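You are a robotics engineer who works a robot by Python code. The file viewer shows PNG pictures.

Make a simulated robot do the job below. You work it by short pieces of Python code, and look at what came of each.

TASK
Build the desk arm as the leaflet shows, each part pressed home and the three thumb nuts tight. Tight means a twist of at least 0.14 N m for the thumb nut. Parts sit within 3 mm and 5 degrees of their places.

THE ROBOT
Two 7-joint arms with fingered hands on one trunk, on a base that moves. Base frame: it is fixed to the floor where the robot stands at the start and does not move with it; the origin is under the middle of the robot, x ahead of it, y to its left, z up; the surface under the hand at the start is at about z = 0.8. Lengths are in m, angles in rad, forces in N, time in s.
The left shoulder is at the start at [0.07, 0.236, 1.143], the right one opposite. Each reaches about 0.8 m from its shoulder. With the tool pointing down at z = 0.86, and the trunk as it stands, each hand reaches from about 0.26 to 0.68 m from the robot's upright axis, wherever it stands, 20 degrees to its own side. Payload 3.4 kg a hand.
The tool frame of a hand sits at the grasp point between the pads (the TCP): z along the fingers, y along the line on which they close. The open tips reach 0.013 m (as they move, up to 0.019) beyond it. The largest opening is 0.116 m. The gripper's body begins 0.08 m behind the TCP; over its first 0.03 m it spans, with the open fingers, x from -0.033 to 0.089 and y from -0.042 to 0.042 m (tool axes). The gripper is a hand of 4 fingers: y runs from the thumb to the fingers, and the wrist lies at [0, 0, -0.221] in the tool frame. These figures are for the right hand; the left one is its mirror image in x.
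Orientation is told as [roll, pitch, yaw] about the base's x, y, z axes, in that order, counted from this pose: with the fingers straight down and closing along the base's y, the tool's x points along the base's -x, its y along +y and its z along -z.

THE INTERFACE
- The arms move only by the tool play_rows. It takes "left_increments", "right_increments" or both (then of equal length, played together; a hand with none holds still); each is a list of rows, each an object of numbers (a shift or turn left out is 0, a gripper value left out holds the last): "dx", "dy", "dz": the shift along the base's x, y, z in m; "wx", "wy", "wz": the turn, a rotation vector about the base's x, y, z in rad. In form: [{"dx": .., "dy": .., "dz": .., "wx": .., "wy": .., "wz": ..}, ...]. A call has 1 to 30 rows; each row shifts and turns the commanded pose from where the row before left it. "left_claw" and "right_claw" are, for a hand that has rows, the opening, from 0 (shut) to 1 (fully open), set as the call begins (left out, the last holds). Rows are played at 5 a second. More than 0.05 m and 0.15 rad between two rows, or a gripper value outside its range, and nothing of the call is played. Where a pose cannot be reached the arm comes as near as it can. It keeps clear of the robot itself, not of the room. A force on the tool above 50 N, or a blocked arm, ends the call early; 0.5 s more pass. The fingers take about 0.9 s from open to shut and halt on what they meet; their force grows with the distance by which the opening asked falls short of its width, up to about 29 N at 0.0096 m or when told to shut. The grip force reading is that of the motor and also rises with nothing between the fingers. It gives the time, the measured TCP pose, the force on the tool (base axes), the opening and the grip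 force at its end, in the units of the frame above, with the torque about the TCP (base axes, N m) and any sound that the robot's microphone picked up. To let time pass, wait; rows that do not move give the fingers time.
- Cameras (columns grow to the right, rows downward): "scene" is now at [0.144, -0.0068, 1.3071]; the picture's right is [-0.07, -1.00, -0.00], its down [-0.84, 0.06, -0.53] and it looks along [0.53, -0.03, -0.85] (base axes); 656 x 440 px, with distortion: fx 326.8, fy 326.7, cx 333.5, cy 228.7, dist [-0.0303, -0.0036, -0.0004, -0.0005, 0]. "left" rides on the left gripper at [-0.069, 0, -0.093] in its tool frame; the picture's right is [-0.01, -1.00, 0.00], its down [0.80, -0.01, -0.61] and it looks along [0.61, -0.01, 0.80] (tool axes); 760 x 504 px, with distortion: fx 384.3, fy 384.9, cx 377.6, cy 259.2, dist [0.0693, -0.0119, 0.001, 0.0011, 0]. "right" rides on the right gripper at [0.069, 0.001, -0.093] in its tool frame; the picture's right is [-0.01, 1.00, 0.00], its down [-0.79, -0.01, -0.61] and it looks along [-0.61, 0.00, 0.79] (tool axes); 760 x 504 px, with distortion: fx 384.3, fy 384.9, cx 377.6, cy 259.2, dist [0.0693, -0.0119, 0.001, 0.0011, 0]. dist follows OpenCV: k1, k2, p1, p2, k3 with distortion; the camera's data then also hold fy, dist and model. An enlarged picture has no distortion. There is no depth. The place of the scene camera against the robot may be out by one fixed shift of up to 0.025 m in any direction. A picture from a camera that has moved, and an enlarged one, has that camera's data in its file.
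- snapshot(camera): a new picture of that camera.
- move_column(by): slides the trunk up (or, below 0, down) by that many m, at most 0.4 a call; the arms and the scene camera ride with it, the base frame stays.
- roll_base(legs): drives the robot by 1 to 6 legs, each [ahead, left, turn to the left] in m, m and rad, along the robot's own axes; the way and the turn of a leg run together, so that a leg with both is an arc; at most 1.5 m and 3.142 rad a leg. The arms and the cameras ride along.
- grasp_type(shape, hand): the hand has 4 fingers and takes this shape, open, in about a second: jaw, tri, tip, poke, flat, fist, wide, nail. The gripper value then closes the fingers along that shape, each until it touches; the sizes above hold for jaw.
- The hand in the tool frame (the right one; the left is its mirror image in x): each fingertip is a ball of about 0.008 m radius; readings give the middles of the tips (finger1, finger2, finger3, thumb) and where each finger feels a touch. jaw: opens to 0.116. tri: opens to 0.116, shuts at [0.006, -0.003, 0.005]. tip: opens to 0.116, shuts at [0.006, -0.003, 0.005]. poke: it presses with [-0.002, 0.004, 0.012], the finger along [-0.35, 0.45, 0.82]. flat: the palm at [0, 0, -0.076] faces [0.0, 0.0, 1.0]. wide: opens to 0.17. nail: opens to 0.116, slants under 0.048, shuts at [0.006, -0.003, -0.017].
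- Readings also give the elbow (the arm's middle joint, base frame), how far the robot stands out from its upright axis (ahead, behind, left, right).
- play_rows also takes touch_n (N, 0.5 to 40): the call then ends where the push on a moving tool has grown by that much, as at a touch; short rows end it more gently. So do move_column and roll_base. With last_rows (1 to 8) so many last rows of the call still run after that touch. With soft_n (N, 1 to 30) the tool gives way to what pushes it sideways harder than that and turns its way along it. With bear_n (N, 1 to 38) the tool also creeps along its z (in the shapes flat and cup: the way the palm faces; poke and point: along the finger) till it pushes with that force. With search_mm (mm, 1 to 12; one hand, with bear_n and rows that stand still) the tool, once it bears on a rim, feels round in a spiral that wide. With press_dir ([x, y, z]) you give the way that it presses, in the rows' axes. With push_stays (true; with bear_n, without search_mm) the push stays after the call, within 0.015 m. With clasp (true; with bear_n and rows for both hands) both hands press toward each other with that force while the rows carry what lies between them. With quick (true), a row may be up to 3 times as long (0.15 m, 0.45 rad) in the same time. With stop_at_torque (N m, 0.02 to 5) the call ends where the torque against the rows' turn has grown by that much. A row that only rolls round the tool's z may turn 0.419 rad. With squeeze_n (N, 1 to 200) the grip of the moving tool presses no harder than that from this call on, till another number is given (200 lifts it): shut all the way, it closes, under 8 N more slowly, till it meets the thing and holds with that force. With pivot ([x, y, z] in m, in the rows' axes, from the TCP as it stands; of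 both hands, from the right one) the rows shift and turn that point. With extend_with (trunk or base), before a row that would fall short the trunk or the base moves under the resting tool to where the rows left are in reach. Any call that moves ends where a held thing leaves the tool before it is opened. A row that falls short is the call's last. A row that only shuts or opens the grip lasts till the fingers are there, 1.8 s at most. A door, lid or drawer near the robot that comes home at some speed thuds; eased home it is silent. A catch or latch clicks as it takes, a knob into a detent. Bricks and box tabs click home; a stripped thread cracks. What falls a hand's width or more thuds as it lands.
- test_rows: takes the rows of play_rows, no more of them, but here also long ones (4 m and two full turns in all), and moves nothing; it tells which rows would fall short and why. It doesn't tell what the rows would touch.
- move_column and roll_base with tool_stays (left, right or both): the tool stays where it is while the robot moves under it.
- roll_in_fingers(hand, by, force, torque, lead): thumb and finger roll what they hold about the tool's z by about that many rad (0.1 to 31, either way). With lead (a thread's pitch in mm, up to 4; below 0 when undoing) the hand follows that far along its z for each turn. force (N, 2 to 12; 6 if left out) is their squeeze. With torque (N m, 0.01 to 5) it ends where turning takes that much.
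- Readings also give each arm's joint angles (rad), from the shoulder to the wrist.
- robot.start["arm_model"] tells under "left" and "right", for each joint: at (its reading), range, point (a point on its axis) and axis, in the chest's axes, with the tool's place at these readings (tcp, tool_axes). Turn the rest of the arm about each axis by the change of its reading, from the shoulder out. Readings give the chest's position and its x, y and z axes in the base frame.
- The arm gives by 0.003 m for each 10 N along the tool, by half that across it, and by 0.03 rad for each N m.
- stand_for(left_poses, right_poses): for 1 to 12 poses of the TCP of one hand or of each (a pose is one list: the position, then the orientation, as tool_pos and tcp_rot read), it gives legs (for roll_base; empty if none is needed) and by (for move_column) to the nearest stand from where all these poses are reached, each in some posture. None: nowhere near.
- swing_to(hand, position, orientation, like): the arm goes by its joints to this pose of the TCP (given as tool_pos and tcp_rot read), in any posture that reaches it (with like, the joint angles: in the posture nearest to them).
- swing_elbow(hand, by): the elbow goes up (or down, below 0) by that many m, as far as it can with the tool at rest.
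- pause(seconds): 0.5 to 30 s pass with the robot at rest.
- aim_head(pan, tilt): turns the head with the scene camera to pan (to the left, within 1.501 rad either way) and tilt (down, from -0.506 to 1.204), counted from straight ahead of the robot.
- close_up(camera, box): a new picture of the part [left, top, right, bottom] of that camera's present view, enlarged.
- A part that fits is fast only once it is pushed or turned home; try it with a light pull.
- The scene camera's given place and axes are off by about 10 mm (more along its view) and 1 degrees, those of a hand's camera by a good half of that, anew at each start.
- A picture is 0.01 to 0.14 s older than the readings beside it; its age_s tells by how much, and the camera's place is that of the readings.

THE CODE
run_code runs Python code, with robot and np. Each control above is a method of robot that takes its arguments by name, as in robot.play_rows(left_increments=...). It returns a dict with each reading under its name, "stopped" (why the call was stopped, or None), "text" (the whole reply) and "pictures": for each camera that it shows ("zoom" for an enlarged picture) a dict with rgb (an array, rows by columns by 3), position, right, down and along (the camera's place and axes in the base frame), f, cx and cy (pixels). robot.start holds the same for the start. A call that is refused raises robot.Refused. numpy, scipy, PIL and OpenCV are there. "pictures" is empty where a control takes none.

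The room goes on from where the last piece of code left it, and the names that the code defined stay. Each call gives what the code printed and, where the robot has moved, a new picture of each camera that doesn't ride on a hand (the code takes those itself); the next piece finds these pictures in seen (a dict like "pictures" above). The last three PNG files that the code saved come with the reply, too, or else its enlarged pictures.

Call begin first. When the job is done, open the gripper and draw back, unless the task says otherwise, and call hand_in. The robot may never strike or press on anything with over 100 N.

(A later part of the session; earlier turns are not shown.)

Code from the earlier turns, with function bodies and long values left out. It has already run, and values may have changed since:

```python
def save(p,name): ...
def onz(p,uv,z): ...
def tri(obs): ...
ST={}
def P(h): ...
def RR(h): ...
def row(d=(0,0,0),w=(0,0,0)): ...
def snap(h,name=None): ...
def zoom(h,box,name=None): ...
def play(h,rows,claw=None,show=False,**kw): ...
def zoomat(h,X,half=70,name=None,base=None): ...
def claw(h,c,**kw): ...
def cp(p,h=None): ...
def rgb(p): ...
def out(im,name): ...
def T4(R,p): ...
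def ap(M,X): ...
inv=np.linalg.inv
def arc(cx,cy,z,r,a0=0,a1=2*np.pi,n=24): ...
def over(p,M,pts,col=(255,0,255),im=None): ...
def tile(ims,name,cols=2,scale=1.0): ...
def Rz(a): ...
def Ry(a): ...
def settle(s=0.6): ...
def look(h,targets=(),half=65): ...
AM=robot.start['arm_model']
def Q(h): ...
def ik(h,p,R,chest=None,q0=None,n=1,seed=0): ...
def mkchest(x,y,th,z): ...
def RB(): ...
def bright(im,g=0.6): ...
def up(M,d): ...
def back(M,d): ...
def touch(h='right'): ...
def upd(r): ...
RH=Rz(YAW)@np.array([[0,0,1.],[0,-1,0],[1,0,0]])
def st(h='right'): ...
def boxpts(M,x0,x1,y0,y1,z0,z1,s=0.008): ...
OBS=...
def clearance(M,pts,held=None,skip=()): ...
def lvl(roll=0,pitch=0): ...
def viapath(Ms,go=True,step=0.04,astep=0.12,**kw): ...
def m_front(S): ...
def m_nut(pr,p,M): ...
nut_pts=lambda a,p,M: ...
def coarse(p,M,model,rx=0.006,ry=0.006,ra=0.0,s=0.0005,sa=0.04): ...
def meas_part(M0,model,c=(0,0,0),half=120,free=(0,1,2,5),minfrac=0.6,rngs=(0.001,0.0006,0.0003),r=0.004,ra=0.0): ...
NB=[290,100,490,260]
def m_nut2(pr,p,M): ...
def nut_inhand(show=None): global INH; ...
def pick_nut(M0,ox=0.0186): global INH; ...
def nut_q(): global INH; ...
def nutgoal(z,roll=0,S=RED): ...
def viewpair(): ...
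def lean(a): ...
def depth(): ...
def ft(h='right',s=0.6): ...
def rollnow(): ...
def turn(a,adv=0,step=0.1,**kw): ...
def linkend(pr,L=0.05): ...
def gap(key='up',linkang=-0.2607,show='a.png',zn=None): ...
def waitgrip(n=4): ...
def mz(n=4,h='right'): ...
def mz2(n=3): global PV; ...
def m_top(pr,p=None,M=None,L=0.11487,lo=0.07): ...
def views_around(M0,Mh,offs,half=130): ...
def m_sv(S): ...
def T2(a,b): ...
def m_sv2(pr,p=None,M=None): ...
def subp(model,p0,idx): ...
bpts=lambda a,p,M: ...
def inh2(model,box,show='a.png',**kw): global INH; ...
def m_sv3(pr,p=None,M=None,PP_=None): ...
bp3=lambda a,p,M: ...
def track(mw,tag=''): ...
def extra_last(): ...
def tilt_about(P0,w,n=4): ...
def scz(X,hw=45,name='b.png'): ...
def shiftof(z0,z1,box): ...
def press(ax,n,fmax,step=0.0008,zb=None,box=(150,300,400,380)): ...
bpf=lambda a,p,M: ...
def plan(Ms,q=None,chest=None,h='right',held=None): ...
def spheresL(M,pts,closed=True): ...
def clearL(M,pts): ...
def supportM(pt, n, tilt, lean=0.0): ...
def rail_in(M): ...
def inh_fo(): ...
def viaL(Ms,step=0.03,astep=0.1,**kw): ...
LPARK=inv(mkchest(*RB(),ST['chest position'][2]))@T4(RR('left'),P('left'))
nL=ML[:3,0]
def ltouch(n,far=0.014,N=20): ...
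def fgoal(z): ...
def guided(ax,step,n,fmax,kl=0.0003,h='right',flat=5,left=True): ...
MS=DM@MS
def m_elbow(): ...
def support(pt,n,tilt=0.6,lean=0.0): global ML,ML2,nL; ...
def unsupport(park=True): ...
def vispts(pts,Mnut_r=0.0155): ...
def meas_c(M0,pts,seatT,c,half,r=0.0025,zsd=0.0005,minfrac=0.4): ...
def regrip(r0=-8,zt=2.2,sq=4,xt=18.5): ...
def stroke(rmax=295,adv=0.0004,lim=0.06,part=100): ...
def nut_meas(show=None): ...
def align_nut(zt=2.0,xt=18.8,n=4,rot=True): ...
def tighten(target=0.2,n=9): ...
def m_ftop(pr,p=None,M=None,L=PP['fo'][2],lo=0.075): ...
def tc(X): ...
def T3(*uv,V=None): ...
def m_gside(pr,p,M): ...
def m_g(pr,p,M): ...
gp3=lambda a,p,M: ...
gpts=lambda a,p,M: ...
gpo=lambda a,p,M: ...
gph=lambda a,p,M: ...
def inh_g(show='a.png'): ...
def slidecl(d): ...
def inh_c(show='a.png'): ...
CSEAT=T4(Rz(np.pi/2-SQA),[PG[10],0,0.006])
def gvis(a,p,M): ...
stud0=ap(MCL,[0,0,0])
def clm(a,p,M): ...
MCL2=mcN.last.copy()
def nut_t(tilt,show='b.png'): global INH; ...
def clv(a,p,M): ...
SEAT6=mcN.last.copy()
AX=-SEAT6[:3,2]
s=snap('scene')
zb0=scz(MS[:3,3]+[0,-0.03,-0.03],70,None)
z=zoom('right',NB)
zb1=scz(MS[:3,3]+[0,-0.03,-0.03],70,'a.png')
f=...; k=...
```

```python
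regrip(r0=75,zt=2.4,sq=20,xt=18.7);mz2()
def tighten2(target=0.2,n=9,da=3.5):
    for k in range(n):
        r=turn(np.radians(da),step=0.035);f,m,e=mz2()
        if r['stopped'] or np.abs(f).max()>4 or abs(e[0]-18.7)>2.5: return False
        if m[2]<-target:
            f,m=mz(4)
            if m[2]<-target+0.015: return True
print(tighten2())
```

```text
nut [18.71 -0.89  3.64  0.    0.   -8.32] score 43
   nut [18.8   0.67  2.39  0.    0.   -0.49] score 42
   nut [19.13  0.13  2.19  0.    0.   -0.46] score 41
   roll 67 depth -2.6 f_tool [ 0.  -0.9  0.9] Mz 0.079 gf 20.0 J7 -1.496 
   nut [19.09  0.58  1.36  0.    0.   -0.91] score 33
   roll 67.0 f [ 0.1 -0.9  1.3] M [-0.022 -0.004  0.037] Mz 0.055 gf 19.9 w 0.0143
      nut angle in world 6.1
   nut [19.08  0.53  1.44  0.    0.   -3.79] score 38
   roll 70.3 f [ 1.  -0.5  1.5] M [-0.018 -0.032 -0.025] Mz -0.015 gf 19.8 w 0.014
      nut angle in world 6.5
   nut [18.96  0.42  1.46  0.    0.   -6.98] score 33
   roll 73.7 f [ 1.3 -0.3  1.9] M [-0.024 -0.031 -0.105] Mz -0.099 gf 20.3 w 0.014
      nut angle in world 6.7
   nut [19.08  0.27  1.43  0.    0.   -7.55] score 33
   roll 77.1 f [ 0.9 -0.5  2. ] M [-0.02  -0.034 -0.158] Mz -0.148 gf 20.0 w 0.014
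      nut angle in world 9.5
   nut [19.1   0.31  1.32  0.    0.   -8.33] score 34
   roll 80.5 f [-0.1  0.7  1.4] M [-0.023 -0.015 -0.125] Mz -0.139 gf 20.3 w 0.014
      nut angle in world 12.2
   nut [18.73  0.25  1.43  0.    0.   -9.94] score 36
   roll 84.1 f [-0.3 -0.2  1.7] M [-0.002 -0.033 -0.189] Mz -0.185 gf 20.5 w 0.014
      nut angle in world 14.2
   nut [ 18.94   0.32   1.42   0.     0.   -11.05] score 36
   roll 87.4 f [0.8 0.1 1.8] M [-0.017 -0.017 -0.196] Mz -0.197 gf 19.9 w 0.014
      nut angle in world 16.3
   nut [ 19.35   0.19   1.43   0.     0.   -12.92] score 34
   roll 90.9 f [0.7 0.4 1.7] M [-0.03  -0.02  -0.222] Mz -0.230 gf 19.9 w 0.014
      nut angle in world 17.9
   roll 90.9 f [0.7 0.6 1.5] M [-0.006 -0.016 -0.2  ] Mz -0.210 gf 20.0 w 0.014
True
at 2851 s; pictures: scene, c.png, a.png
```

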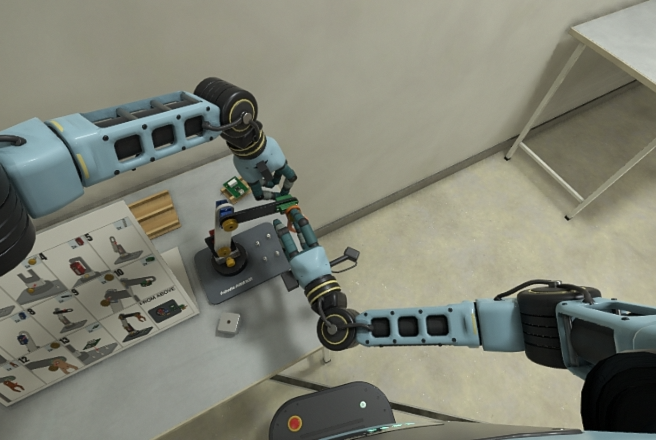

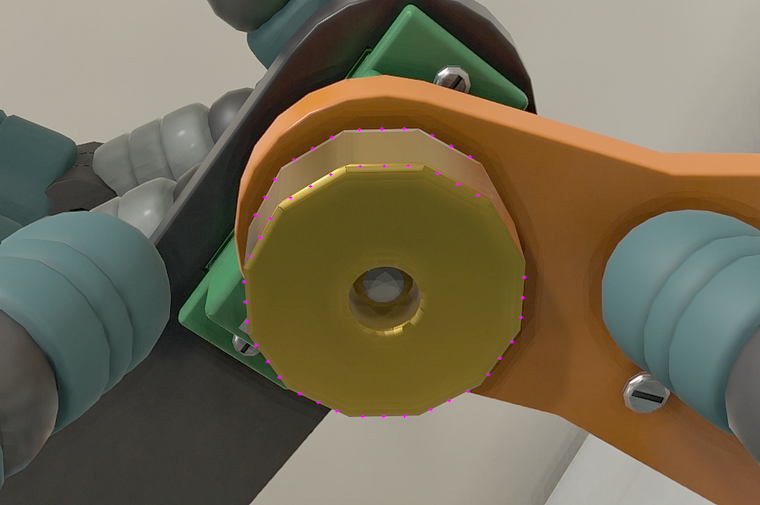

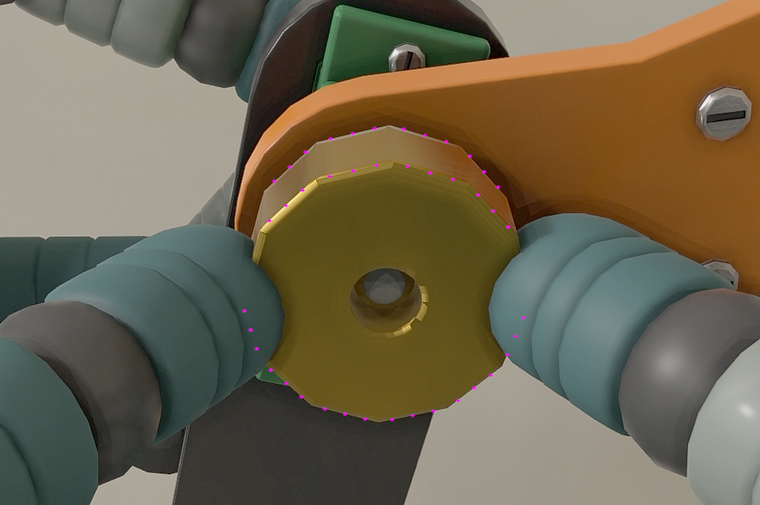

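```python
turn(np.radians(-2.5),step=0.035);mz(2)
claw('right',0.42);settle();touch();M,e=nut_meas('a.png');print('nut angle',(rollnow()+e[5])%30)
play('right',[row(-AX*0.003)]*4+[row(-AX*0.008)]*4,touch_n=3);st()
unsupport(park=True)
s=snap('scene');zoomat('scene',stud0,30,'c.png',s);zoomat('scene',MS[:3,3]+[0,-0.05,0.05],90,'b.png',s)
```

```text
roll 88.5 f [-0.3  0.2  1.9] M [-0.015 -0.035 -0.133] Mz -0.137 gf 19.7 w 0.014
   touch None
   nut [ 19.16  -0.21   2.91   0.     0.   -10.98] score 43
nut angle 17.701184475774127
right t 2857.5 pos [ 0.3412 -0.2365  1.0032] rel.level [-0.0024  0.0552  1.5468] F [ 0.2  0.3 -0.8] M [-0.01, 0.01, 0.02] w 0.0491 gf 0.2 
left t 2861.4 pos [ 0.4837 -0.2236  1.1929] rpy [-0.206  0.001  0.047] F [ 0.1  0.  -0.4] M [-0.02, -0.02, -0.02] w 0.0 gf 9.9 
   qL [ 1.721  0.274 -1.712  1.175 -1.309  1.347 -0.45 ] {}
left t 2864.8 pos [0.4009 0.1152 1.3172] rpy [-0.003  0.003  0.112] F [ 0.6 -0.3  0.3] M [0.02, 0.04, -0.01] w 0.0 gf 10.4 
   qL [ 2.1    1.237 -1.681  1.845 -1.288  1.895 -0.616] {}
at 2865 s; pictures: scene, a.png, c.png, b.png
```

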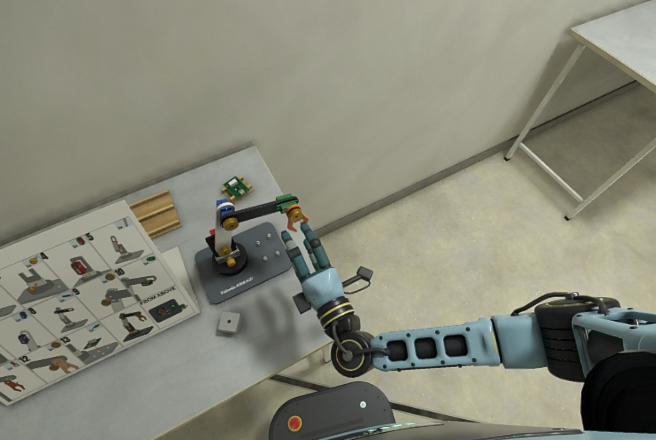

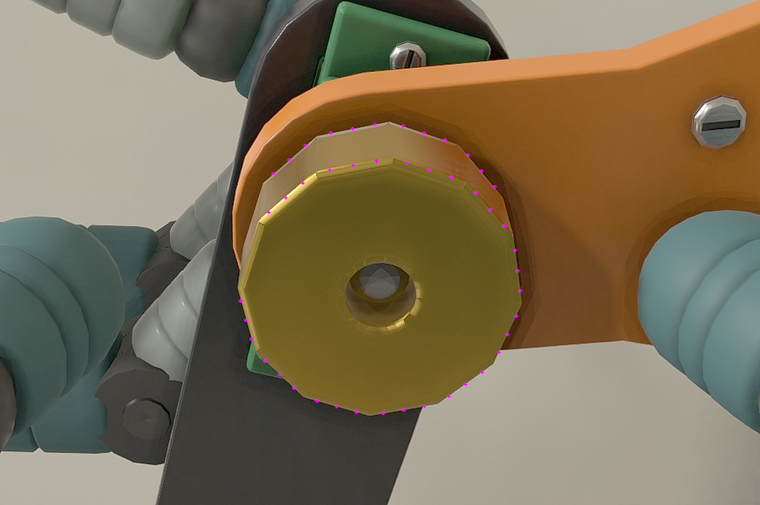

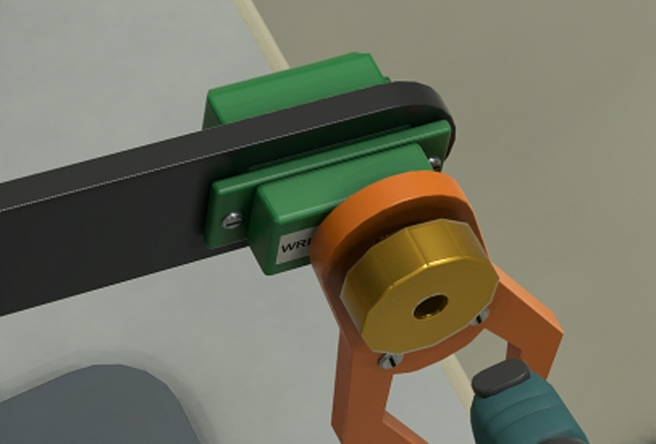

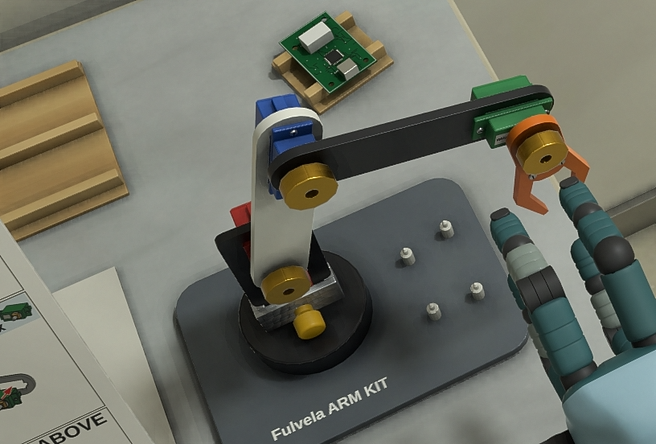

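```python
def Lview(campos,Rw):
    return T4(Rw,np.array(campos)-Rw@np.array([-0.069,0,-0.093]))
Rw=Rz(0.06)@Ry(-0.35)@np.diag([-1.,1.,-1.]);print(Rw[:,2])
cpos=SEAT6[:3,3]+np.array([-0.0075,0,0.23])
Ml_=Lview(cpos,Rw);plan([up(Ml_,0.1),Ml_],h='left')
viaL([up(Ml_,0.12)],step=0.04,astep=0.12);viaL([Ml_],step=0.03)
settle();b=snap('left');z=zoomat('left',SEAT6[:3,3],65,None,b);out(bright(rgb(z)),'a.png');save(b,'b.png');print(b['position'])
```

```text
[ 0.3423  0.0206 -0.9394]
   [ 0.364 -0.253  1.225] q [ 1.87  0.15 -1.7   1.69 -1.63  1.53  0.21] elbow [0.3  0.05 1.46] mg 0.48 {}
   [ 0.364 -0.253  1.125] q [ 1.69  0.12 -1.83  1.69 -1.82  1.41  0.3 ] elbow [0.31 0.04 1.41] mg 0.53 {}
left t 2868.1 pos [ 0.3642 -0.2545  1.2466] rpy [ 0.001 -0.348  0.062] F [-0.5  1.3  0. ] M [-0.01, 0.01, 0.01] w 0.0 gf 10.2 
   qL [ 1.995  0.143 -1.744  1.677 -1.506  1.492  0.195] {}
left t 2869.5 pos [ 0.3636 -0.2515  1.1257] rpy [ 0.003 -0.354  0.054] F [-0.4 -0.4  0.3] M [0.0, 0.01, 0.0] w 0.0 gf 9.3 
   qL [ 1.81   0.105 -1.929  1.719 -1.73   1.312  0.328] {}
[ 0.3966 -0.2489  1.2367]
at 2870 s; pictures: scene, a.png, b.png
```

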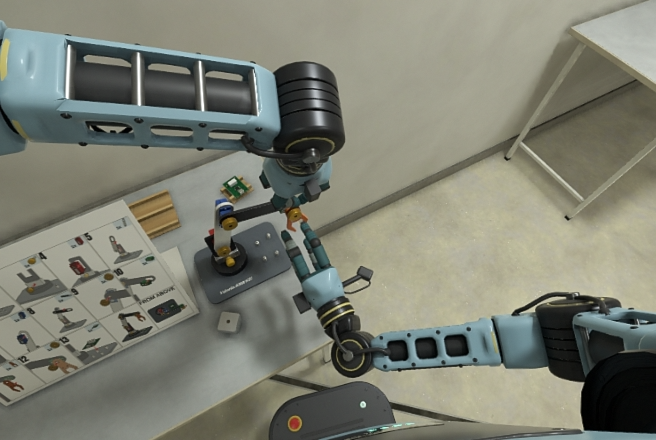

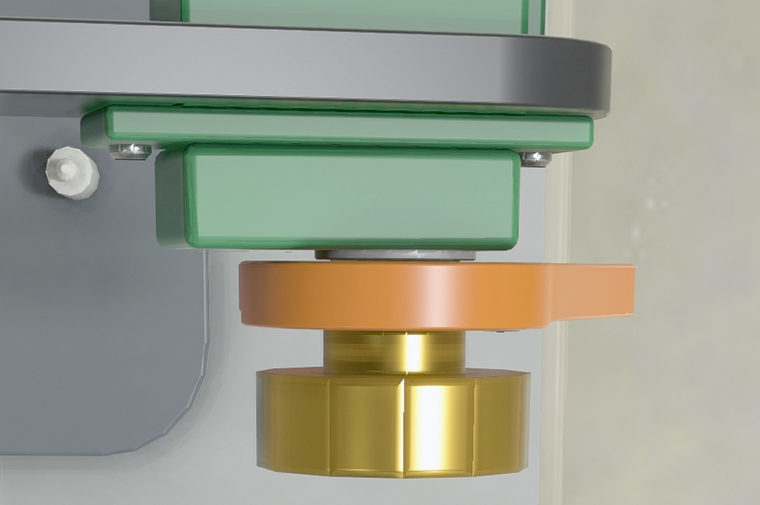

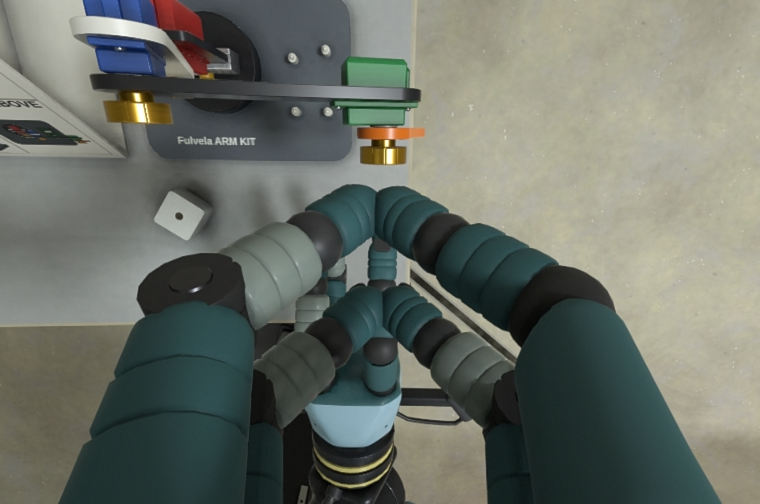

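```python
n2=np.array([0.418,-0.130,1.036]);n1=np.array([0.437,-0.093,0.905])
viaL([Lview(n2+[-0.006,0,0.23],Rw)],step=0.03);settle();b=snap('left');z1=zoomat('left',n2+[0.008,0,0],65,None,b)
viaL([Lview(n1+[-0.014,0.035,0.36],Rw)],step=0.03);settle();b=snap('left');z2=zoomat('left',n1+[0.004,0,0],63,None,b)
tile([bright(rgb(z1)),bright(rgb(z2))],'a.png')
viaL([mkchest(*RB(),ST['chest position'][2])@LPARK],step=0.04,astep=0.14)
```

```text
left t 2871.7 pos [ 0.3801 -0.1314  1.1545] rpy [-0.003 -0.347  0.063] F [-0.4  0.1 -0.3] M [-0.01, 0.02, 0.02] w 0.0 gf 10.2 
   qL [ 1.953  0.539 -1.986  2.079 -1.737  1.295  0.236] {}
left t 2873.5 pos [ 0.3886 -0.0629  1.1536] rpy [-0.001 -0.354  0.059] F [ 0.2  0.6 -0.1] M [0.01, -0.01, -0.01] w 0.0 gf 10.4 
   qL [ 2.     0.796 -2.072  2.215 -1.806  1.272  0.122] {}
left t 2876.8 pos [0.4027 0.1141 1.3222] rpy [-0.005 -0.004  0.109] F [-0.3 -0.7 -0.3] M [0.04, 0.03, -0.02] w 0.0 gf 10.1 
   qL [ 2.313  1.223 -1.916  1.838 -1.239  1.841 -0.646] {}
at 2877 s; pictures: scene, a.png
```

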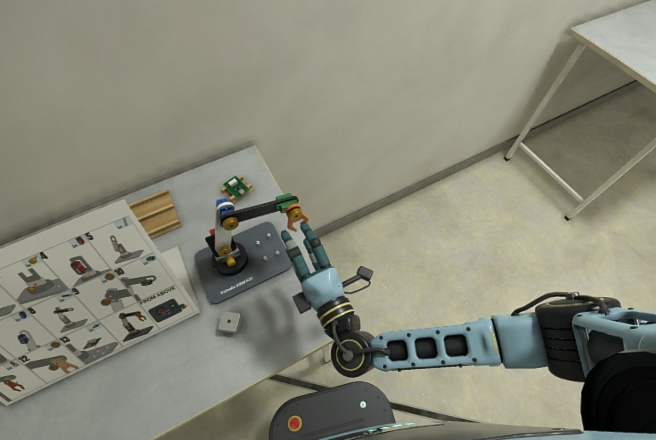

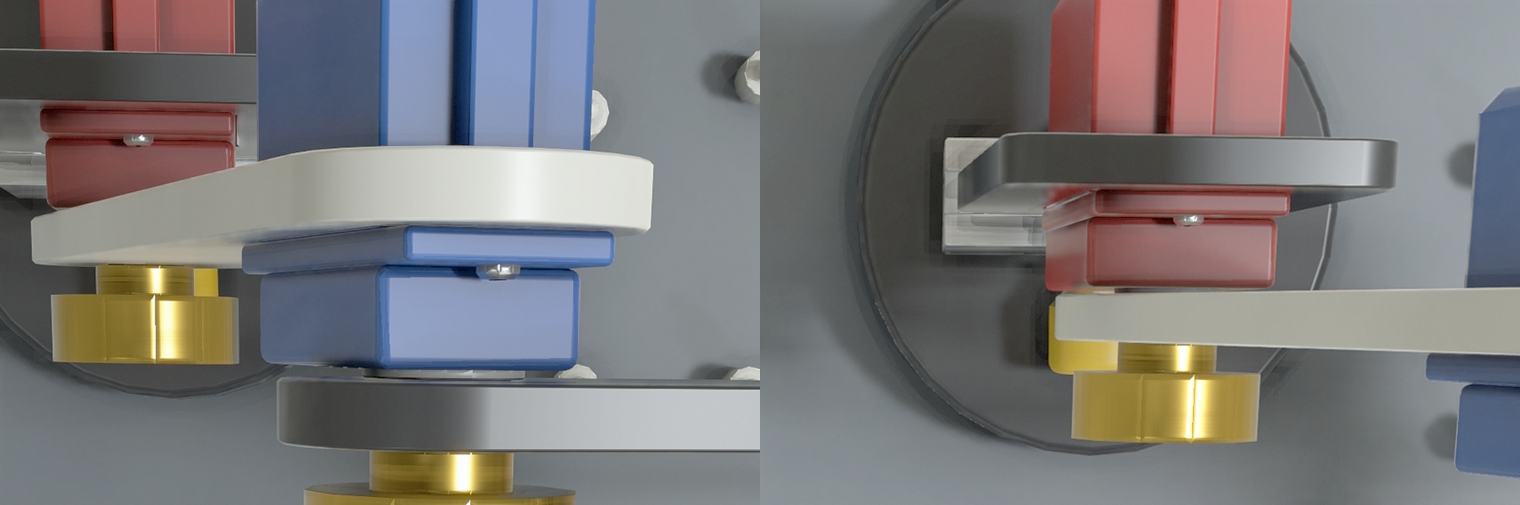

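```python
OBS['cl']=boxpts(MCL2,-0.085,0.015,-0.023,0.023,-0.006,0,0.005);OBS['n3']=boxpts(MCL2,-0.014,0.014,-0.014,0.014,0,0.013,0.005)
MGN=MCL2@inv(CSEAT);OBS['gr']=boxpts(MGN,-0.016,0.023,-0.009,0.009,-0.033,0,0.005)
for k in('up','bl','fa'): OBS[k]=np.vstack([OBS[k],OBS[k]+[0,-0.006,-0.002]])
s=snap('scene');z=zoomat('scene',[0.445,-0.18,0.82],30,'a.png',s)
Mh=T4(RR('right'),P('right'))
q=Q('right')
for pitch in(0.6,0.7,0.785,0.9):
    R=lvl(0,pitch);print(pitch)
    plan([T4(R,np.array([0.445,-0.18,zz])-R@np.array([-0.019,0,0.005])) for zz in(0.82,0.845)],np.array([0.454,0.452,-1.693,1.428,-1.34,-1.203,-2.51]))
```

```text
0.6
   [ 0.452 -0.179  0.839] q [ 0.63 -0.05 -1.66  0.76 -0.54 -0.67 -2.85] elbow [ 0.11 -0.37  1.16] mg 0.15 {'br': 0.019, 'base': 0.004, 'up': 0.017, 'bl': 0.039, 'fa': 0.028, 'cl': 0.017, 'gr': 0.039, 'n3': 0.04, 'table': 0.011}
   [ 0.452 -0.179  0.864] q [ 0.66  0.04 -1.64  0.96 -0.45 -0.75 -2.96] elbow [ 0.11 -0.39  1.16] mg 0.04 {'br': 0.019, 'base': 0.011, 'up': 0.007, 'bl': 0.027, 'fa': 0.004, 'cl': 0.009, 'gr': 0.024, 'n3': 0.031, 'table': 0.036}
0.7
   [ 0.453 -0.179  0.838] q [ 0.72 -0.05 -1.75  0.8  -0.26 -0.67 -2.98] elbow [ 0.13 -0.37  1.17] mg 0.02 {'br': 0.015, 'base': 0.004, 'up': 0.015, 'bl': 0.037, 'fa': 0.024, 'cl': 0.013, 'gr': 0.038, 'n3': 0.043, 'table': 0.011}
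   [ 0.453 -0.179  0.863] q [ 0.8   0.02 -1.8   0.98 -0.15 -0.76 -3.  ] elbow [ 0.14 -0.39  1.18] mg 0.00 {'br': 0.016, 'base': 0.011, 'up': 0.005, 'bl': 0.026, 'fa': -0.0, 'cl': 0.006, 'gr': 0.023, 'n3': 0.032, 'table': 0.036}
0.785
   [ 0.455 -0.179  0.837] q [ 0.84 -0.08 -1.93  0.8   0.04 -0.66 -3.  ] elbow [ 0.15 -0.37  1.19] mg 0.00 {'br': 0.012, 'base': 0.005, 'up': 0.014, 'bl': 0.036, 'fa': 0.024, 'cl': 0.01, 'gr': 0.037, 'n3': 0.041, 'table': 0.011}
   [ 0.455 -0.179  0.862] q [ 0.92 -0.02 -1.97  0.97  0.11 -0.74 -3.  ] elbow [ 0.16 -0.39  1.21] mg 0.00 {'br': 0.012, 'base': 0.011, 'up': 0.004, 'bl': 0.026, 'fa': 0.0, 'cl': 0.005, 'gr': 0.023, 'n3': 0.025, 'table': 0.036}
0.9
   [ 0.457 -0.179  0.836] q [ 1.01 -0.18 -2.27  0.75  0.51 -0.58 -3.  ] elbow [ 0.17 -0.35  1.22] mg 0.00 {'br': 0.007, 'base': 0.005, 'up': 0.015, 'bl': 0.036, 'fa': 0.029, 'cl': 0.007, 'gr': 0.036, 'n3': 0.024, 'table': 0.011}
   [ 0.457 -0.179  0.861] q [ 1.1  -0.12 -2.25  0.93  0.51 -0.65 -2.98] elbow [ 0.18 -0.37  1.24] mg 0.02 {'br': 0.007, 'base': 0.011, 'up': 0.004, 'bl': 0.023, 'fa': 0.01, 'cl': 0.004, 'gr': 0.022, 'n3': 0.018, 'table': 0.036}
at 2877 s; pictures: a.png
```

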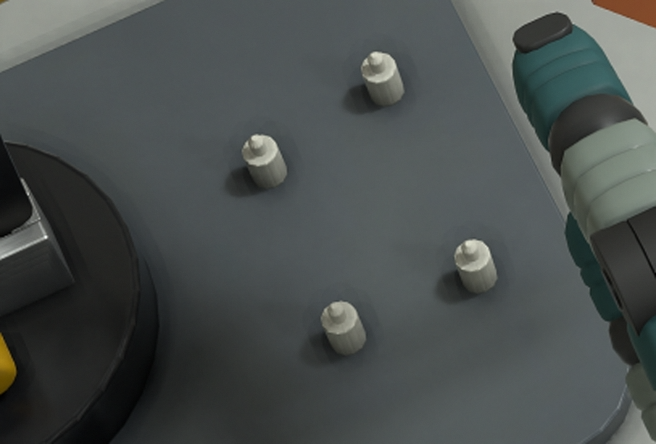

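```python
RP=lvl(0,0.52);PINCH=np.array([-0.019,0,0.005])
def atp(X,R=None):
    R=RP if R is None else R;return T4(R,np.array(X,float)-R@PINCH)
plan([back(Mh,0.03),T4(lvl(0),[0.30,-0.22,0.97]),atp([0.35,-0.185,0.85]),atp([0.39,-0.182,0.84]),atp([0.445,-0.18,0.832]),atp([0.445,-0.18,0.82])])
viapath([back(Mh,0.03),T4(lvl(0),[0.30,-0.22,0.97]),atp([0.34,-0.187,0.87])],step=0.025,astep=0.12)
settle();b=cp(snap('right'));save(b,'b.png')
```

```text
[ 0.311 -0.236  1.   ] q [ 0.24  0.51 -1.51  1.66 -1.48 -1.2  -1.16] elbow [-0.02 -0.49  1.13] mg 0.81 {'cl': 0.078, 'n3': 0.065}
   [ 0.3  -0.22  0.97] q [ 0.06  0.44 -1.34  1.55 -1.65 -1.06 -2.65] elbow [-0.05 -0.47  1.12] mg 0.35 {'n3': 0.075}
   [ 0.355 -0.185  0.869] q [ 0.35  0.25 -1.48  1.34 -0.81 -0.91 -3.  ] elbow [ 0.03 -0.43  1.12] mg 0.00 {'pin': 0.071, 'base': 0.069, 'up': 0.074, 'cl': 0.044, 'n3': 0.075, 'table': 0.041}
   [ 0.395 -0.182  0.859] q [ 0.41  0.14 -1.44  1.14 -0.8  -0.8  -2.97] elbow [ 0.05 -0.41  1.13] mg 0.03 {'br': 0.051, 'pin': 0.065, 'base': 0.029, 'up': 0.045, 'bl': 0.057, 'fa': 0.059, 'cl': 0.023, 'gr': 0.057, 'n3': 0.047, 'table': 0.031}
   [ 0.45  -0.18   0.851] q [ 0.48 -0.03 -1.37  0.81 -0.86 -0.64 -2.9 ] elbow [ 0.08 -0.37  1.14] mg 0.10 {'br': 0.019, 'base': 0.005, 'up': 0.013, 'bl': 0.034, 'fa': 0.023, 'cl': 0.016, 'gr': 0.033, 'n3': 0.035, 'table': 0.023}
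   [ 0.45  -0.18   0.839] q [ 0.5  -0.08 -1.4   0.7  -0.92 -0.62 -2.79] elbow [ 0.09 -0.35  1.14] mg 0.21 {'br': 0.019, 'base': 0.003, 'up': 0.019, 'bl': 0.041, 'fa': 0.034, 'cl': 0.022, 'gr': 0.042, 'n3': 0.041, 'table': 0.011}
right t 2882.3 pos [ 0.3469 -0.1879  0.891 ] rel.level [-0.0067 -0.5228  0.0023] F [ 1.4  0.1 -0.2] M [0.0, -0.01, 0.01] w 0.0491 gf 0.0 
   q [ 0.424  0.309 -1.576  1.48  -0.716 -1.014 -3.011] clear {'up': 0.079, 'cl': 0.038, 'n3': 0.073, 'table': 0.065}
at 2883 s; pictures: scene, b.png
```

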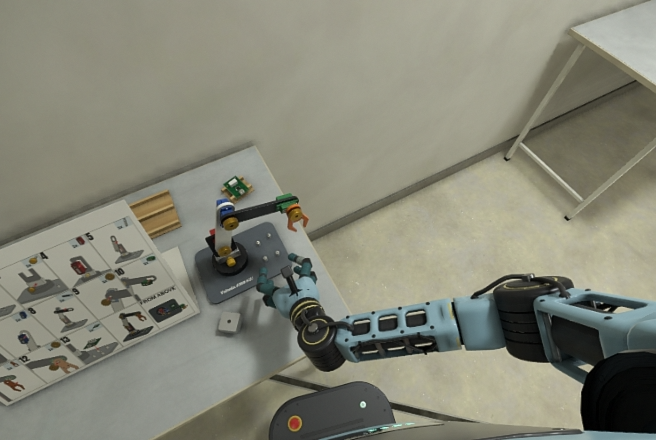

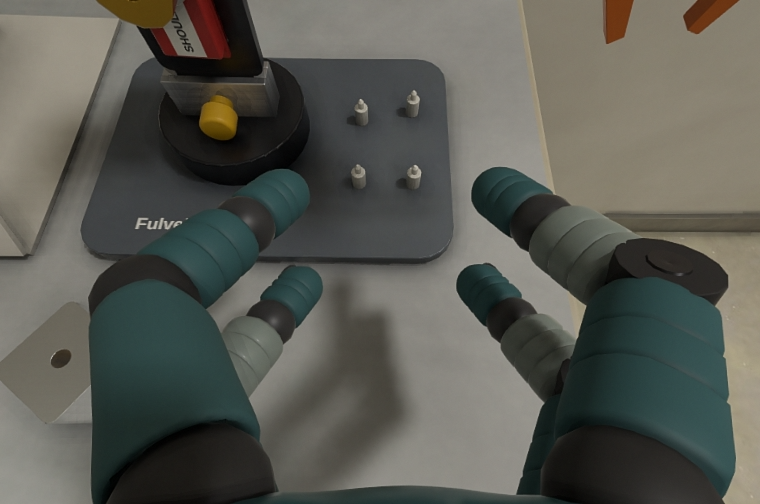

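```python
print(np.array(AM['right']['range']).round(2))
VP=[]
Xp=np.array([0.447,-0.185,0.82])
b,zs=look('right',[Xp],80);VP.append(zs[0])
viapath([atp([0.365,-0.16,0.835])],step=0.015);b,zs=look('right',[Xp],90);VP.append(zs[0])
viapath([atp([0.385,-0.195,0.835])],step=0.015);b,zs=look('right',[Xp],100);VP.append(zs[0])
for i,v in enumerate(VP): out(bright(rgb(v)),'abc'[i]+'.png')
```

```text
[[-1.15  2.97]
 [-0.4   2.57]
 [-2.57  2.57]
 [ 0.03  2.51]
 [-2.86  2.86]
 [-2.01  2.01]
 [-3.    3.  ]]
right t 2884.8 pos [ 0.3691 -0.1592  0.8528] rel.level [-0.0018 -0.5218  0.0026] F [-0.3  0.6 -0.1] M [-0.03, 0.02, 0.01] w 0.0491 gf 0.2 
   q [ 0.503  0.106 -1.7    1.147 -0.702 -0.963 -2.831] clear {'br': 0.062, 'pin': 0.041, 'base': 0.047, 'up': 0.055, 'bl': 0.068, 'cl': 0.052, 'table': 0.027}
right t 2886.5 pos [ 0.3883 -0.1952  0.8552] rel.level [-0.0027 -0.5178 -0.0024] F [0.5 0.6 0.4] M [-0.03, 0.01, 0.03] w 0.0491 gf 0.0 
   q [ 0.546  0.192 -1.688  1.185 -0.693 -0.909 -2.82 ] clear {'br': 0.065, 'pin': 0.076, 'base': 0.04, 'up': 0.059, 'bl': 0.071, 'fa': 0.066, 'cl': 0.03, 'gr': 0.058, 'n3': 0.044, 'table': 0.029}
at 2887 s; pictures: scene, a.png, b.png, c.png
```

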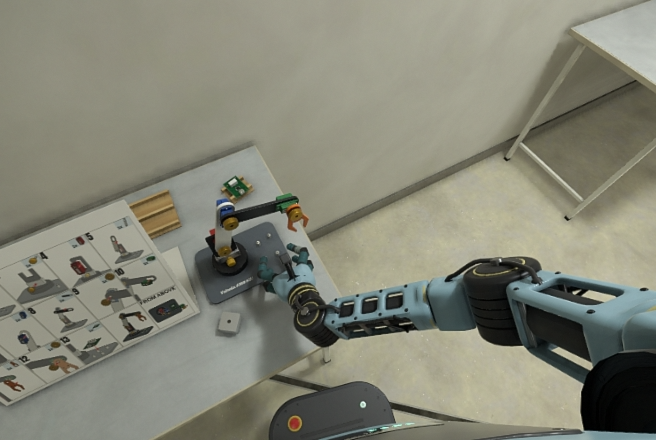

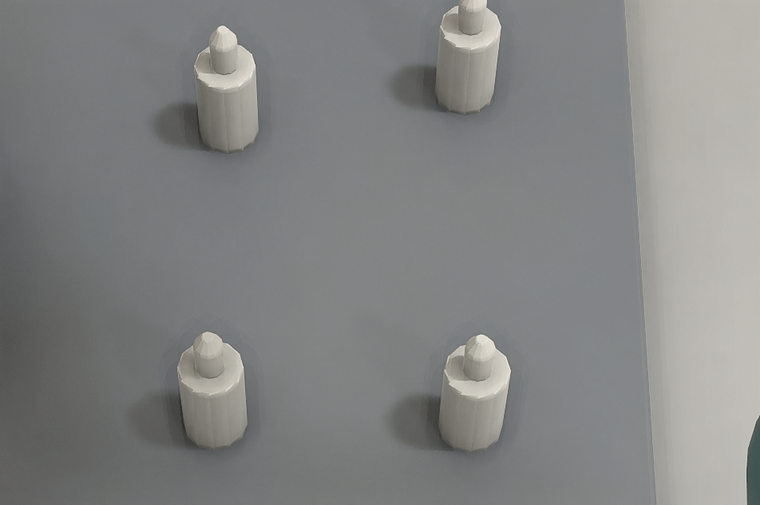

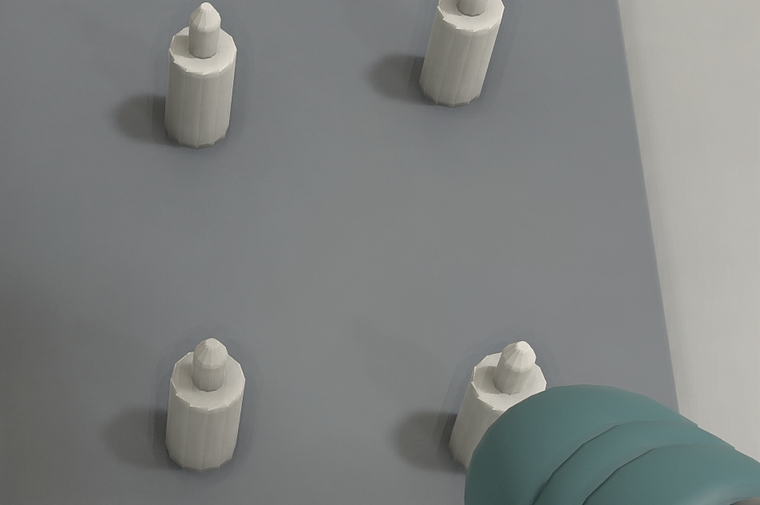

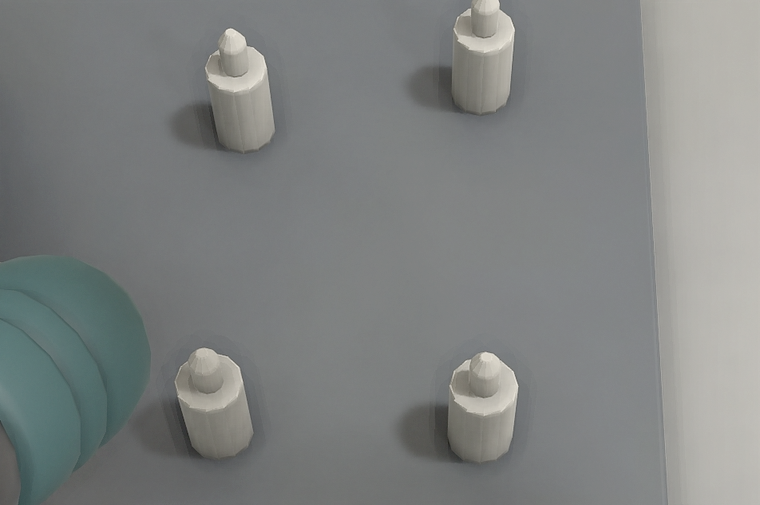

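```python
tips={'FL':[(208,333),(212,339),(202,349)],'FR':[(481,336),(522,342),(486,353)],'BL':[(222,26),(206,3),(231,29)]}
sh={'FL':[(211,371),(208,382),(209,382)],'FR':[(478,371),None,(484,386)],'BL':[(225,65),(203,50),(236,68)],'BR':[(471,27),(471,5),(484,30)]}
for nm,d in(('tip',tips),('sh',sh)):
    for k,uv in d.items():
        print(nm,k,tri([(v,np.array(u,float)) for v,u in zip(VP,uv) if u]))
```

```text
tip FL (array([ 0.4275, -0.1662,  0.8271]), array([0.0006, 0.0002, 0.0007]))
tip FR (array([ 0.429 , -0.1982,  0.8275]), array([0.0005, 0.0003, 0.0008]))
tip BL (array([ 0.4758, -0.1633,  0.8262]), array([0.0008, 0.0002, 0.0009]))
sh FL (array([ 0.4272, -0.1662,  0.8203]), array([0.0005, 0.0002, 0.0006]))
sh FR (array([ 0.4262, -0.1982,  0.8246]), array([0.0006, 0.0006]))
sh BL (array([ 0.475 , -0.1634,  0.8203]), array([0.0008, 0.0002, 0.0008]))
sh BR (array([ 0.4829, -0.1952,  0.8212]), array([0.0006, 0.0004, 0.0009]))
at 2887 s; pictures: none, as the robot has not moved
```

```python
viapath([atp([0.33,-0.195,0.86]),T4(lvl(0,0.2),[0.30,-0.30,0.96]),T4(lvl(),[0.32,-0.48,1.06])],step=0.025,astep=0.1)
print({k:v for k,v in ST.items() if 'stand' in k or 'out' in k})
s=snap('scene','a.png');print(s['position']);zoom('scene',[260,310,400,404],'b.png')
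for u in [(327,363),(507,158),(567,217),(312,240),(500,150)]: print(u,onz(s,np.array(u,float),0.0))
for u in [(358,327),(255,146),(160,437)]: print(u,onz(s,np.array(u,float),0.8))
print([k for k in ST])
```

```text
right t 2891.4 pos [ 0.3211 -0.4799  1.0604] rel.level [ 0.0072 -0.0006 -0.0005] F [0.4 0.8 0.6] M [-0.01, 0.01, 0.01] w 0.0491 gf 0.0 
   q [ 0.663  1.279 -1.761  1.95  -1.47  -1.052 -2.182] clear {}
{'stands out': [0.513, 0.263, 0.552, 0.556], "left joints allow a turn about the tool's z of": [2.269, -3.665], "right joints allow a turn about the tool's z of": [5.061, -0.698], 'left hand out of reach, approached as far as the arm can': 'row 7 (row 7: joint 1, 6 at its end (1 is at the shoulder); short by 0.014 m and 0.017 rad)', 'right hand out of reach, approached as far as the arm can': 'row 1'}
[ 0.0536 -0.1814  1.5395]
(327, 363) [ 0.241  -0.2408  0.    ]
(507, 158) [ 0.8311 -1.7632  0.    ]
(567, 217) [ 0.3404 -1.7821  0.    ]
(312, 240) [ 0.8307 -0.4295  0.    ]
(500, 150) [ 0.9031 -1.7675  0.    ]
(358, 327) [ 0.182  -0.3043  0.8   ]
(255, 146) [ 0.7989 -0.2746  0.8   ]
(160, 437) [0.159  0.1415 0.8   ]
['stopped', 'time', 'left_tool_pos', 'left_tcp_rot', 'left_wrist_force', 'left_mean force', 'left_moment', 'left_gripper_width', 'left_grip_force', 'left_shape', 'left_fingertips', 'left_joint angles', 'left_elbow', 'right_tool_pos', 'right_tcp_rot', 'right_wrist_force', 'right_mean force', 'right_moment', 'right_gripper_width', 'right_grip_force', 'right_shape', 'right_fingertips', 'right_joint angles', 'right_elbow', 'trunk travel left (down, up)', 'robot x, y, heading', 'stands out', 'chest position', 'chest axes', 'head pan, tilt', "left joints allow a turn about the tool's z of", "right joints allow a turn about the tool's z of", 'left hand out of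 reach, approached as far as the arm can', 'stopped in row 4 (right hand)', 'right hand out of reach, approached as far as the arm can', 'heard', 'stopped in row 9 (right hand)', 'stopped in row 10 (right hand)', 'stopped in row 6 (right hand)', 'stopped in row 18 (right hand)', 'stopped in row 11 (right hand)', 'stopped in row 12 (left hand)', 'left_still pressing with', 'stopped in row 12 (right hand)', 'stopped in row 4 (left hand)', 'stopped in row 13 (right hand)', 'stopped in row 8 (right hand)']
at 2891 s; pictures: scene, a.png, b.png
```

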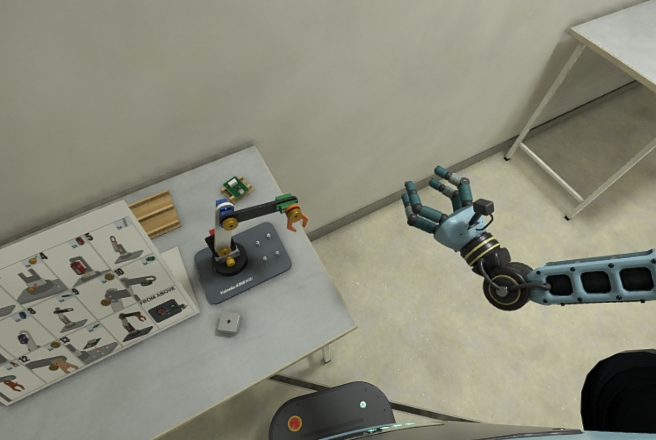

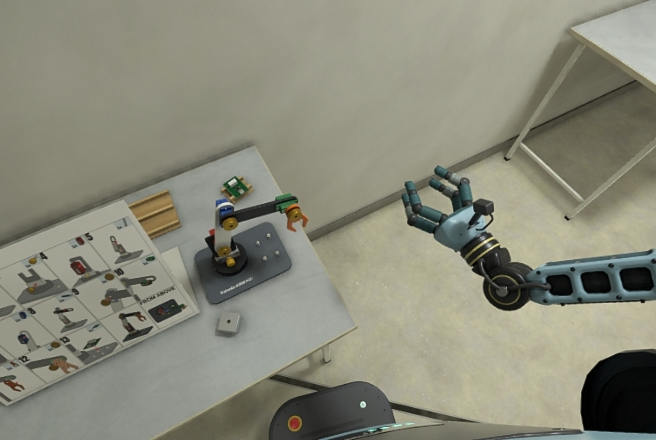

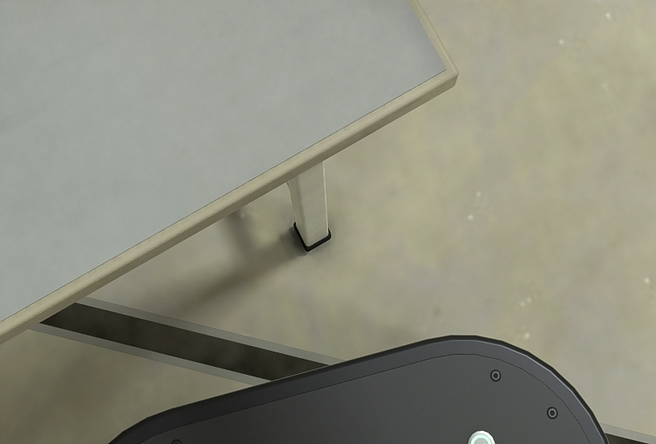

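```python
def tilted(yaw,pitch): return Rz(yaw-0.07)@lvl(0,pitch)
print(RH.round(3))
XB=np.array([0.665,-0.165,0.822])
for pitch in (0.6,0.7):
  Mx=atp(XB,tilted(0.33,pitch));print('pitch',pitch,'wrist',ap(Mx,[0,0,-0.221]).round(3))
  for stand,ch in [((0.125,0.09,0.15),1.38),((0.2,-0.66,0.9),1.38),((0.15,-0.62,0.9),1.36),((0.1,-0.58,0.8),1.36),((0.25,-0.62,1.2),1.38),((0.15,-0.62,1.2),1.38)]:
    C=mkchest(*stand,ch);print(' ',stand,ch)
    s_=ik('right',Mx[:3,3],Mx[:3,:3],chest=C,q0=np.array([0.663,1.279,-1.761,1.95,-1.47,-1.052,-2.182]),n=1)
    s_+=ik('right',Mx[:3,3],Mx[:3,:3],chest=C,q0=np.array([1.3,0.5,-2.2,1.2,-0.5,-0.8,-2.4]),n=1)
    for q,pts,mg_ in s_: print('     ',q.round(2),pts[3].round(2),'%.2f'%mg_,{k:round(float(v),3) for k,v in clearance(Mx,pts).items() if v<0.07 and k!='table'})
```

```text
[[ 0.     0.084  0.996]
 [ 0.    -0.996  0.084]
 [ 1.     0.     0.   ]]
pitch 0.6 wrist [ 0.5   -0.224  0.965]
  (0.125, 0.09, 0.15) 1.38
      [ 0.66  0.92 -1.76  1.26 -1.18 -0.51 -2.07] [ 0.37 -0.31  1.23] 0.80 {'br': 0.055, 'up': 0.049, 'bl': 0.047, 'fa': -0.012, 'cl': 0.009, 'gr': -0.015, 'n3': 0.015}
      [ 1.    0.8  -2.34  1.26 -1.   -0.71 -1.89] [ 0.42 -0.29  1.25] 0.22 {'br': 0.055, 'up': 0.049, 'bl': 0.047, 'fa': 0.003, 'cl': 0.025, 'gr': -0.003, 'n3': 0.031}
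  (0.2, -0.66, 0.9) 1.38
  (0.15, -0.62, 0.9) 1.36
  (0.1, -0.58, 0.8) 1.36
  (0.25, -0.62, 1.2) 1.38
  (0.15, -0.62, 1.2) 1.38
pitch 0.7 wrist [ 0.514 -0.219  0.982]
  (0.125, 0.09, 0.15) 1.38
      [ 0.73  0.94 -1.8   1.3  -0.96 -0.41 -2.25] [ 0.38 -0.32  1.24] 0.75 {'br': 0.059, 'up': 0.05, 'bl': 0.044, 'fa': 0.006, 'cl': 0.027, 'gr': 0.004, 'n3': 0.033}
      [ 1.04  0.83 -2.32  1.3  -0.9  -0.57 -2.  ] [ 0.42 -0.29  1.26] 0.25 {'br': 0.059, 'up': 0.05, 'bl': 0.044, 'fa': 0.019, 'cl': 0.041, 'gr': 0.01, 'n3': 0.047}
  (0.2, -0.66, 0.9) 1.38
  (0.15, -0.62, 0.9) 1.36
  (0.1, -0.58, 0.8) 1.36
  (0.25, -0.62, 1.2) 1.38
      [ 0.78 -0.13 -1.55  0.2   0.1  -0.95 -2.65] [ 0.5  -0.44  1.19] 0.16 {'br': 0.059, 'up': 0.05, 'bl': 0.044, 'fa': 0.026, 'cl': 0.044, 'gr': 0.015, 'n3': 0.052}
      [ 0.83 -0.14 -2.01  0.2   0.54 -0.94 -2.6 ] [ 0.5  -0.44  1.19] 0.16 {'br': 0.059, 'up': 0.05, 'bl': 0.044, 'fa': 0.026, 'cl': 0.044, 'gr': 0.015, 'n3': 0.052}
  (0.15, -0.62, 1.2) 1.38
at 2891 s; pictures: none, as the robot has not moved
```

```python
def side(yaw,pitch=0.3):
    f=np.array([-np.sin(yaw),np.cos(yaw),0]);z=f*np.cos(pitch)-np.array([0,0,1])*np.sin(pitch);x=f*np.sin(pitch)+np.array([0,0,1])*np.cos(pitch)
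    return np.c_[x,np.cross(z,x),z]
XP=np.array([0.4537,-0.1808,0.8212])
print(ST['trunk travel left (down, up)'],ST['chest position'])
for stand,ch in [((0.16,-0.66,1.3),1.25),((0.2,-0.68,1.4),1.25),((0.22,-0.68,1.3),1.28),((0.25,-0.68,1.5),1.25),((0.2,-0.66,1.1),1.25)]:
    C=mkchest(*stand,ch);print(stand,ch);q=np.array([0.663,1.279,-1.761,1.95,-1.47,-1.052,-2.182])
    for Mx in (atp(XP+[0,0,0.0],side(0.055)),atp(XB,side(0.33)),atp(XB+[0,0,0.08],side(0.33))):
        s_=ik('right',Mx[:3,3],Mx[:3,:3],chest=C,q0=q)
        for q,pts,mg_ in s_: print('     ',q.round(2),pts[3].round(2),'%.2f'%mg_,{k:round(float(v),3) for k,v in clearance(Mx,pts).items() if v<0.06})
        if not s_: print('     none')
```

```text
[-0.886, 0.054] [-0.0731, -0.1343, 1.38]
(0.16, -0.66, 1.3) 1.25
      [ 0.74  0.82 -1.66  1.62 -0.96 -0.72 -2.55] [ 0.62 -0.57  1.1 ] 0.45 {'br': 0.045, 'base': 0.038, 'fa': 0.032, 'cl': 0.02, 'gr': 0.032, 'n3': 0.049, 'table': 0.012}
      [ 1.01  0.81 -2.02  0.76 -2.24 -0.82 -0.92] [ 0.63 -0.54  1.13] 0.55 {'table': 0.013, 'wall': 0.029}
      [ 1.23  1.07 -2.01  1.18 -2.37 -0.62 -0.89] [ 0.66 -0.58  1.19] 0.49 {'wall': 0.029}
(0.2, -0.68, 1.4) 1.25
      [ 0.73  0.82 -1.68  1.65 -0.88 -0.84 -2.59] [ 0.65 -0.55  1.09] 0.41 {'br': 0.045, 'base': 0.038, 'fa': 0.032, 'cl': 0.02, 'gr': 0.032, 'n3': 0.049, 'table': 0.012}
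      [ 1.01  0.95 -2.02  1.   -2.07 -0.74 -1.13] [ 0.67 -0.55  1.15] 0.55 {'table': 0.013, 'wall': 0.029}
      [ 1.21  1.2  -1.99  1.35 -2.18 -0.54 -1.1 ] [ 0.71 -0.58  1.2 ] 0.57 {'wall': 0.029}
(0.22, -0.68, 1.3) 1.28
      [ 0.66  0.6  -1.61  1.44 -0.96 -0.75 -2.61] [ 0.63 -0.57  1.09] 0.39 {'br': 0.045, 'base': 0.038, 'fa': 0.032, 'cl': 0.02, 'gr': 0.032, 'n3': 0.049, 'table': 0.012}
      [ 0.96  0.7  -1.99  0.78 -2.12 -0.74 -1.07] [ 0.66 -0.55  1.14] 0.57 {'table': 0.013, 'wall': 0.029}
      [ 1.15  0.97 -1.96  1.22 -2.15 -0.53 -1.14] [ 0.71 -0.58  1.2 ] 0.61 {'wall': 0.029}
(0.25, -0.68, 1.5) 1.25
      [ 0.69  0.81 -1.69  1.73 -0.82 -1.   -2.65] [ 0.68 -0.51  1.09] 0.36 {'br': 0.045, 'base': 0.038, 'fa': 0.032, 'cl': 0.02, 'gr': 0.032, 'n3': 0.049, 'table': 0.012}
      [ 1.02  1.11 -2.06  1.28 -1.8  -0.72 -1.43] [ 0.73 -0.53  1.16] 0.50 {'table': 0.013, 'wall': 0.027}
      [ 1.19  1.35 -2.01  1.59 -1.88 -0.51 -1.45] [ 0.76 -0.57  1.21] 0.56 {'wall': 0.006}
(0.2, -0.66, 1.1) 1.25
      [ 0.7   0.51 -1.58  1.47 -0.9  -0.6  -2.77] [ 0.61 -0.61  1.06] 0.24 {'br': 0.045, 'base': 0.038, 'fa': 0.032, 'cl': 0.02, 'gr': 0.032, 'n3': 0.049, 'table': 0.012}
     none
      [ 0.49  0.52 -0.46  1.12 -1.24  0.68 -2.97] [ 0.62 -0.64  1.05] 0.04 {'wall': 0.029}
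at 2891 s; pictures: none, as the robot has not moved
```

```python
HP0=list(ST['head pan, tilt']);print(HP0)
upd(robot.aim_head(pan=-1.4,tilt=0.95));s1=snap('scene','a.png')
upd(robot.aim_head(pan=HP0[0],tilt=HP0[1]))
im=rgb(s1)
for c in [(-0.1,-0.85),(0.19,-0.85),(0.19,-0.68)]:
    im=over(s1,np.eye(4),arc(c[0],c[1],0,0.36,n=60),(255,0,255),im)
out(im,'a.png')
```

```text
[-0.251, 1.051]
at 2895 s; pictures: scene, a.png
```

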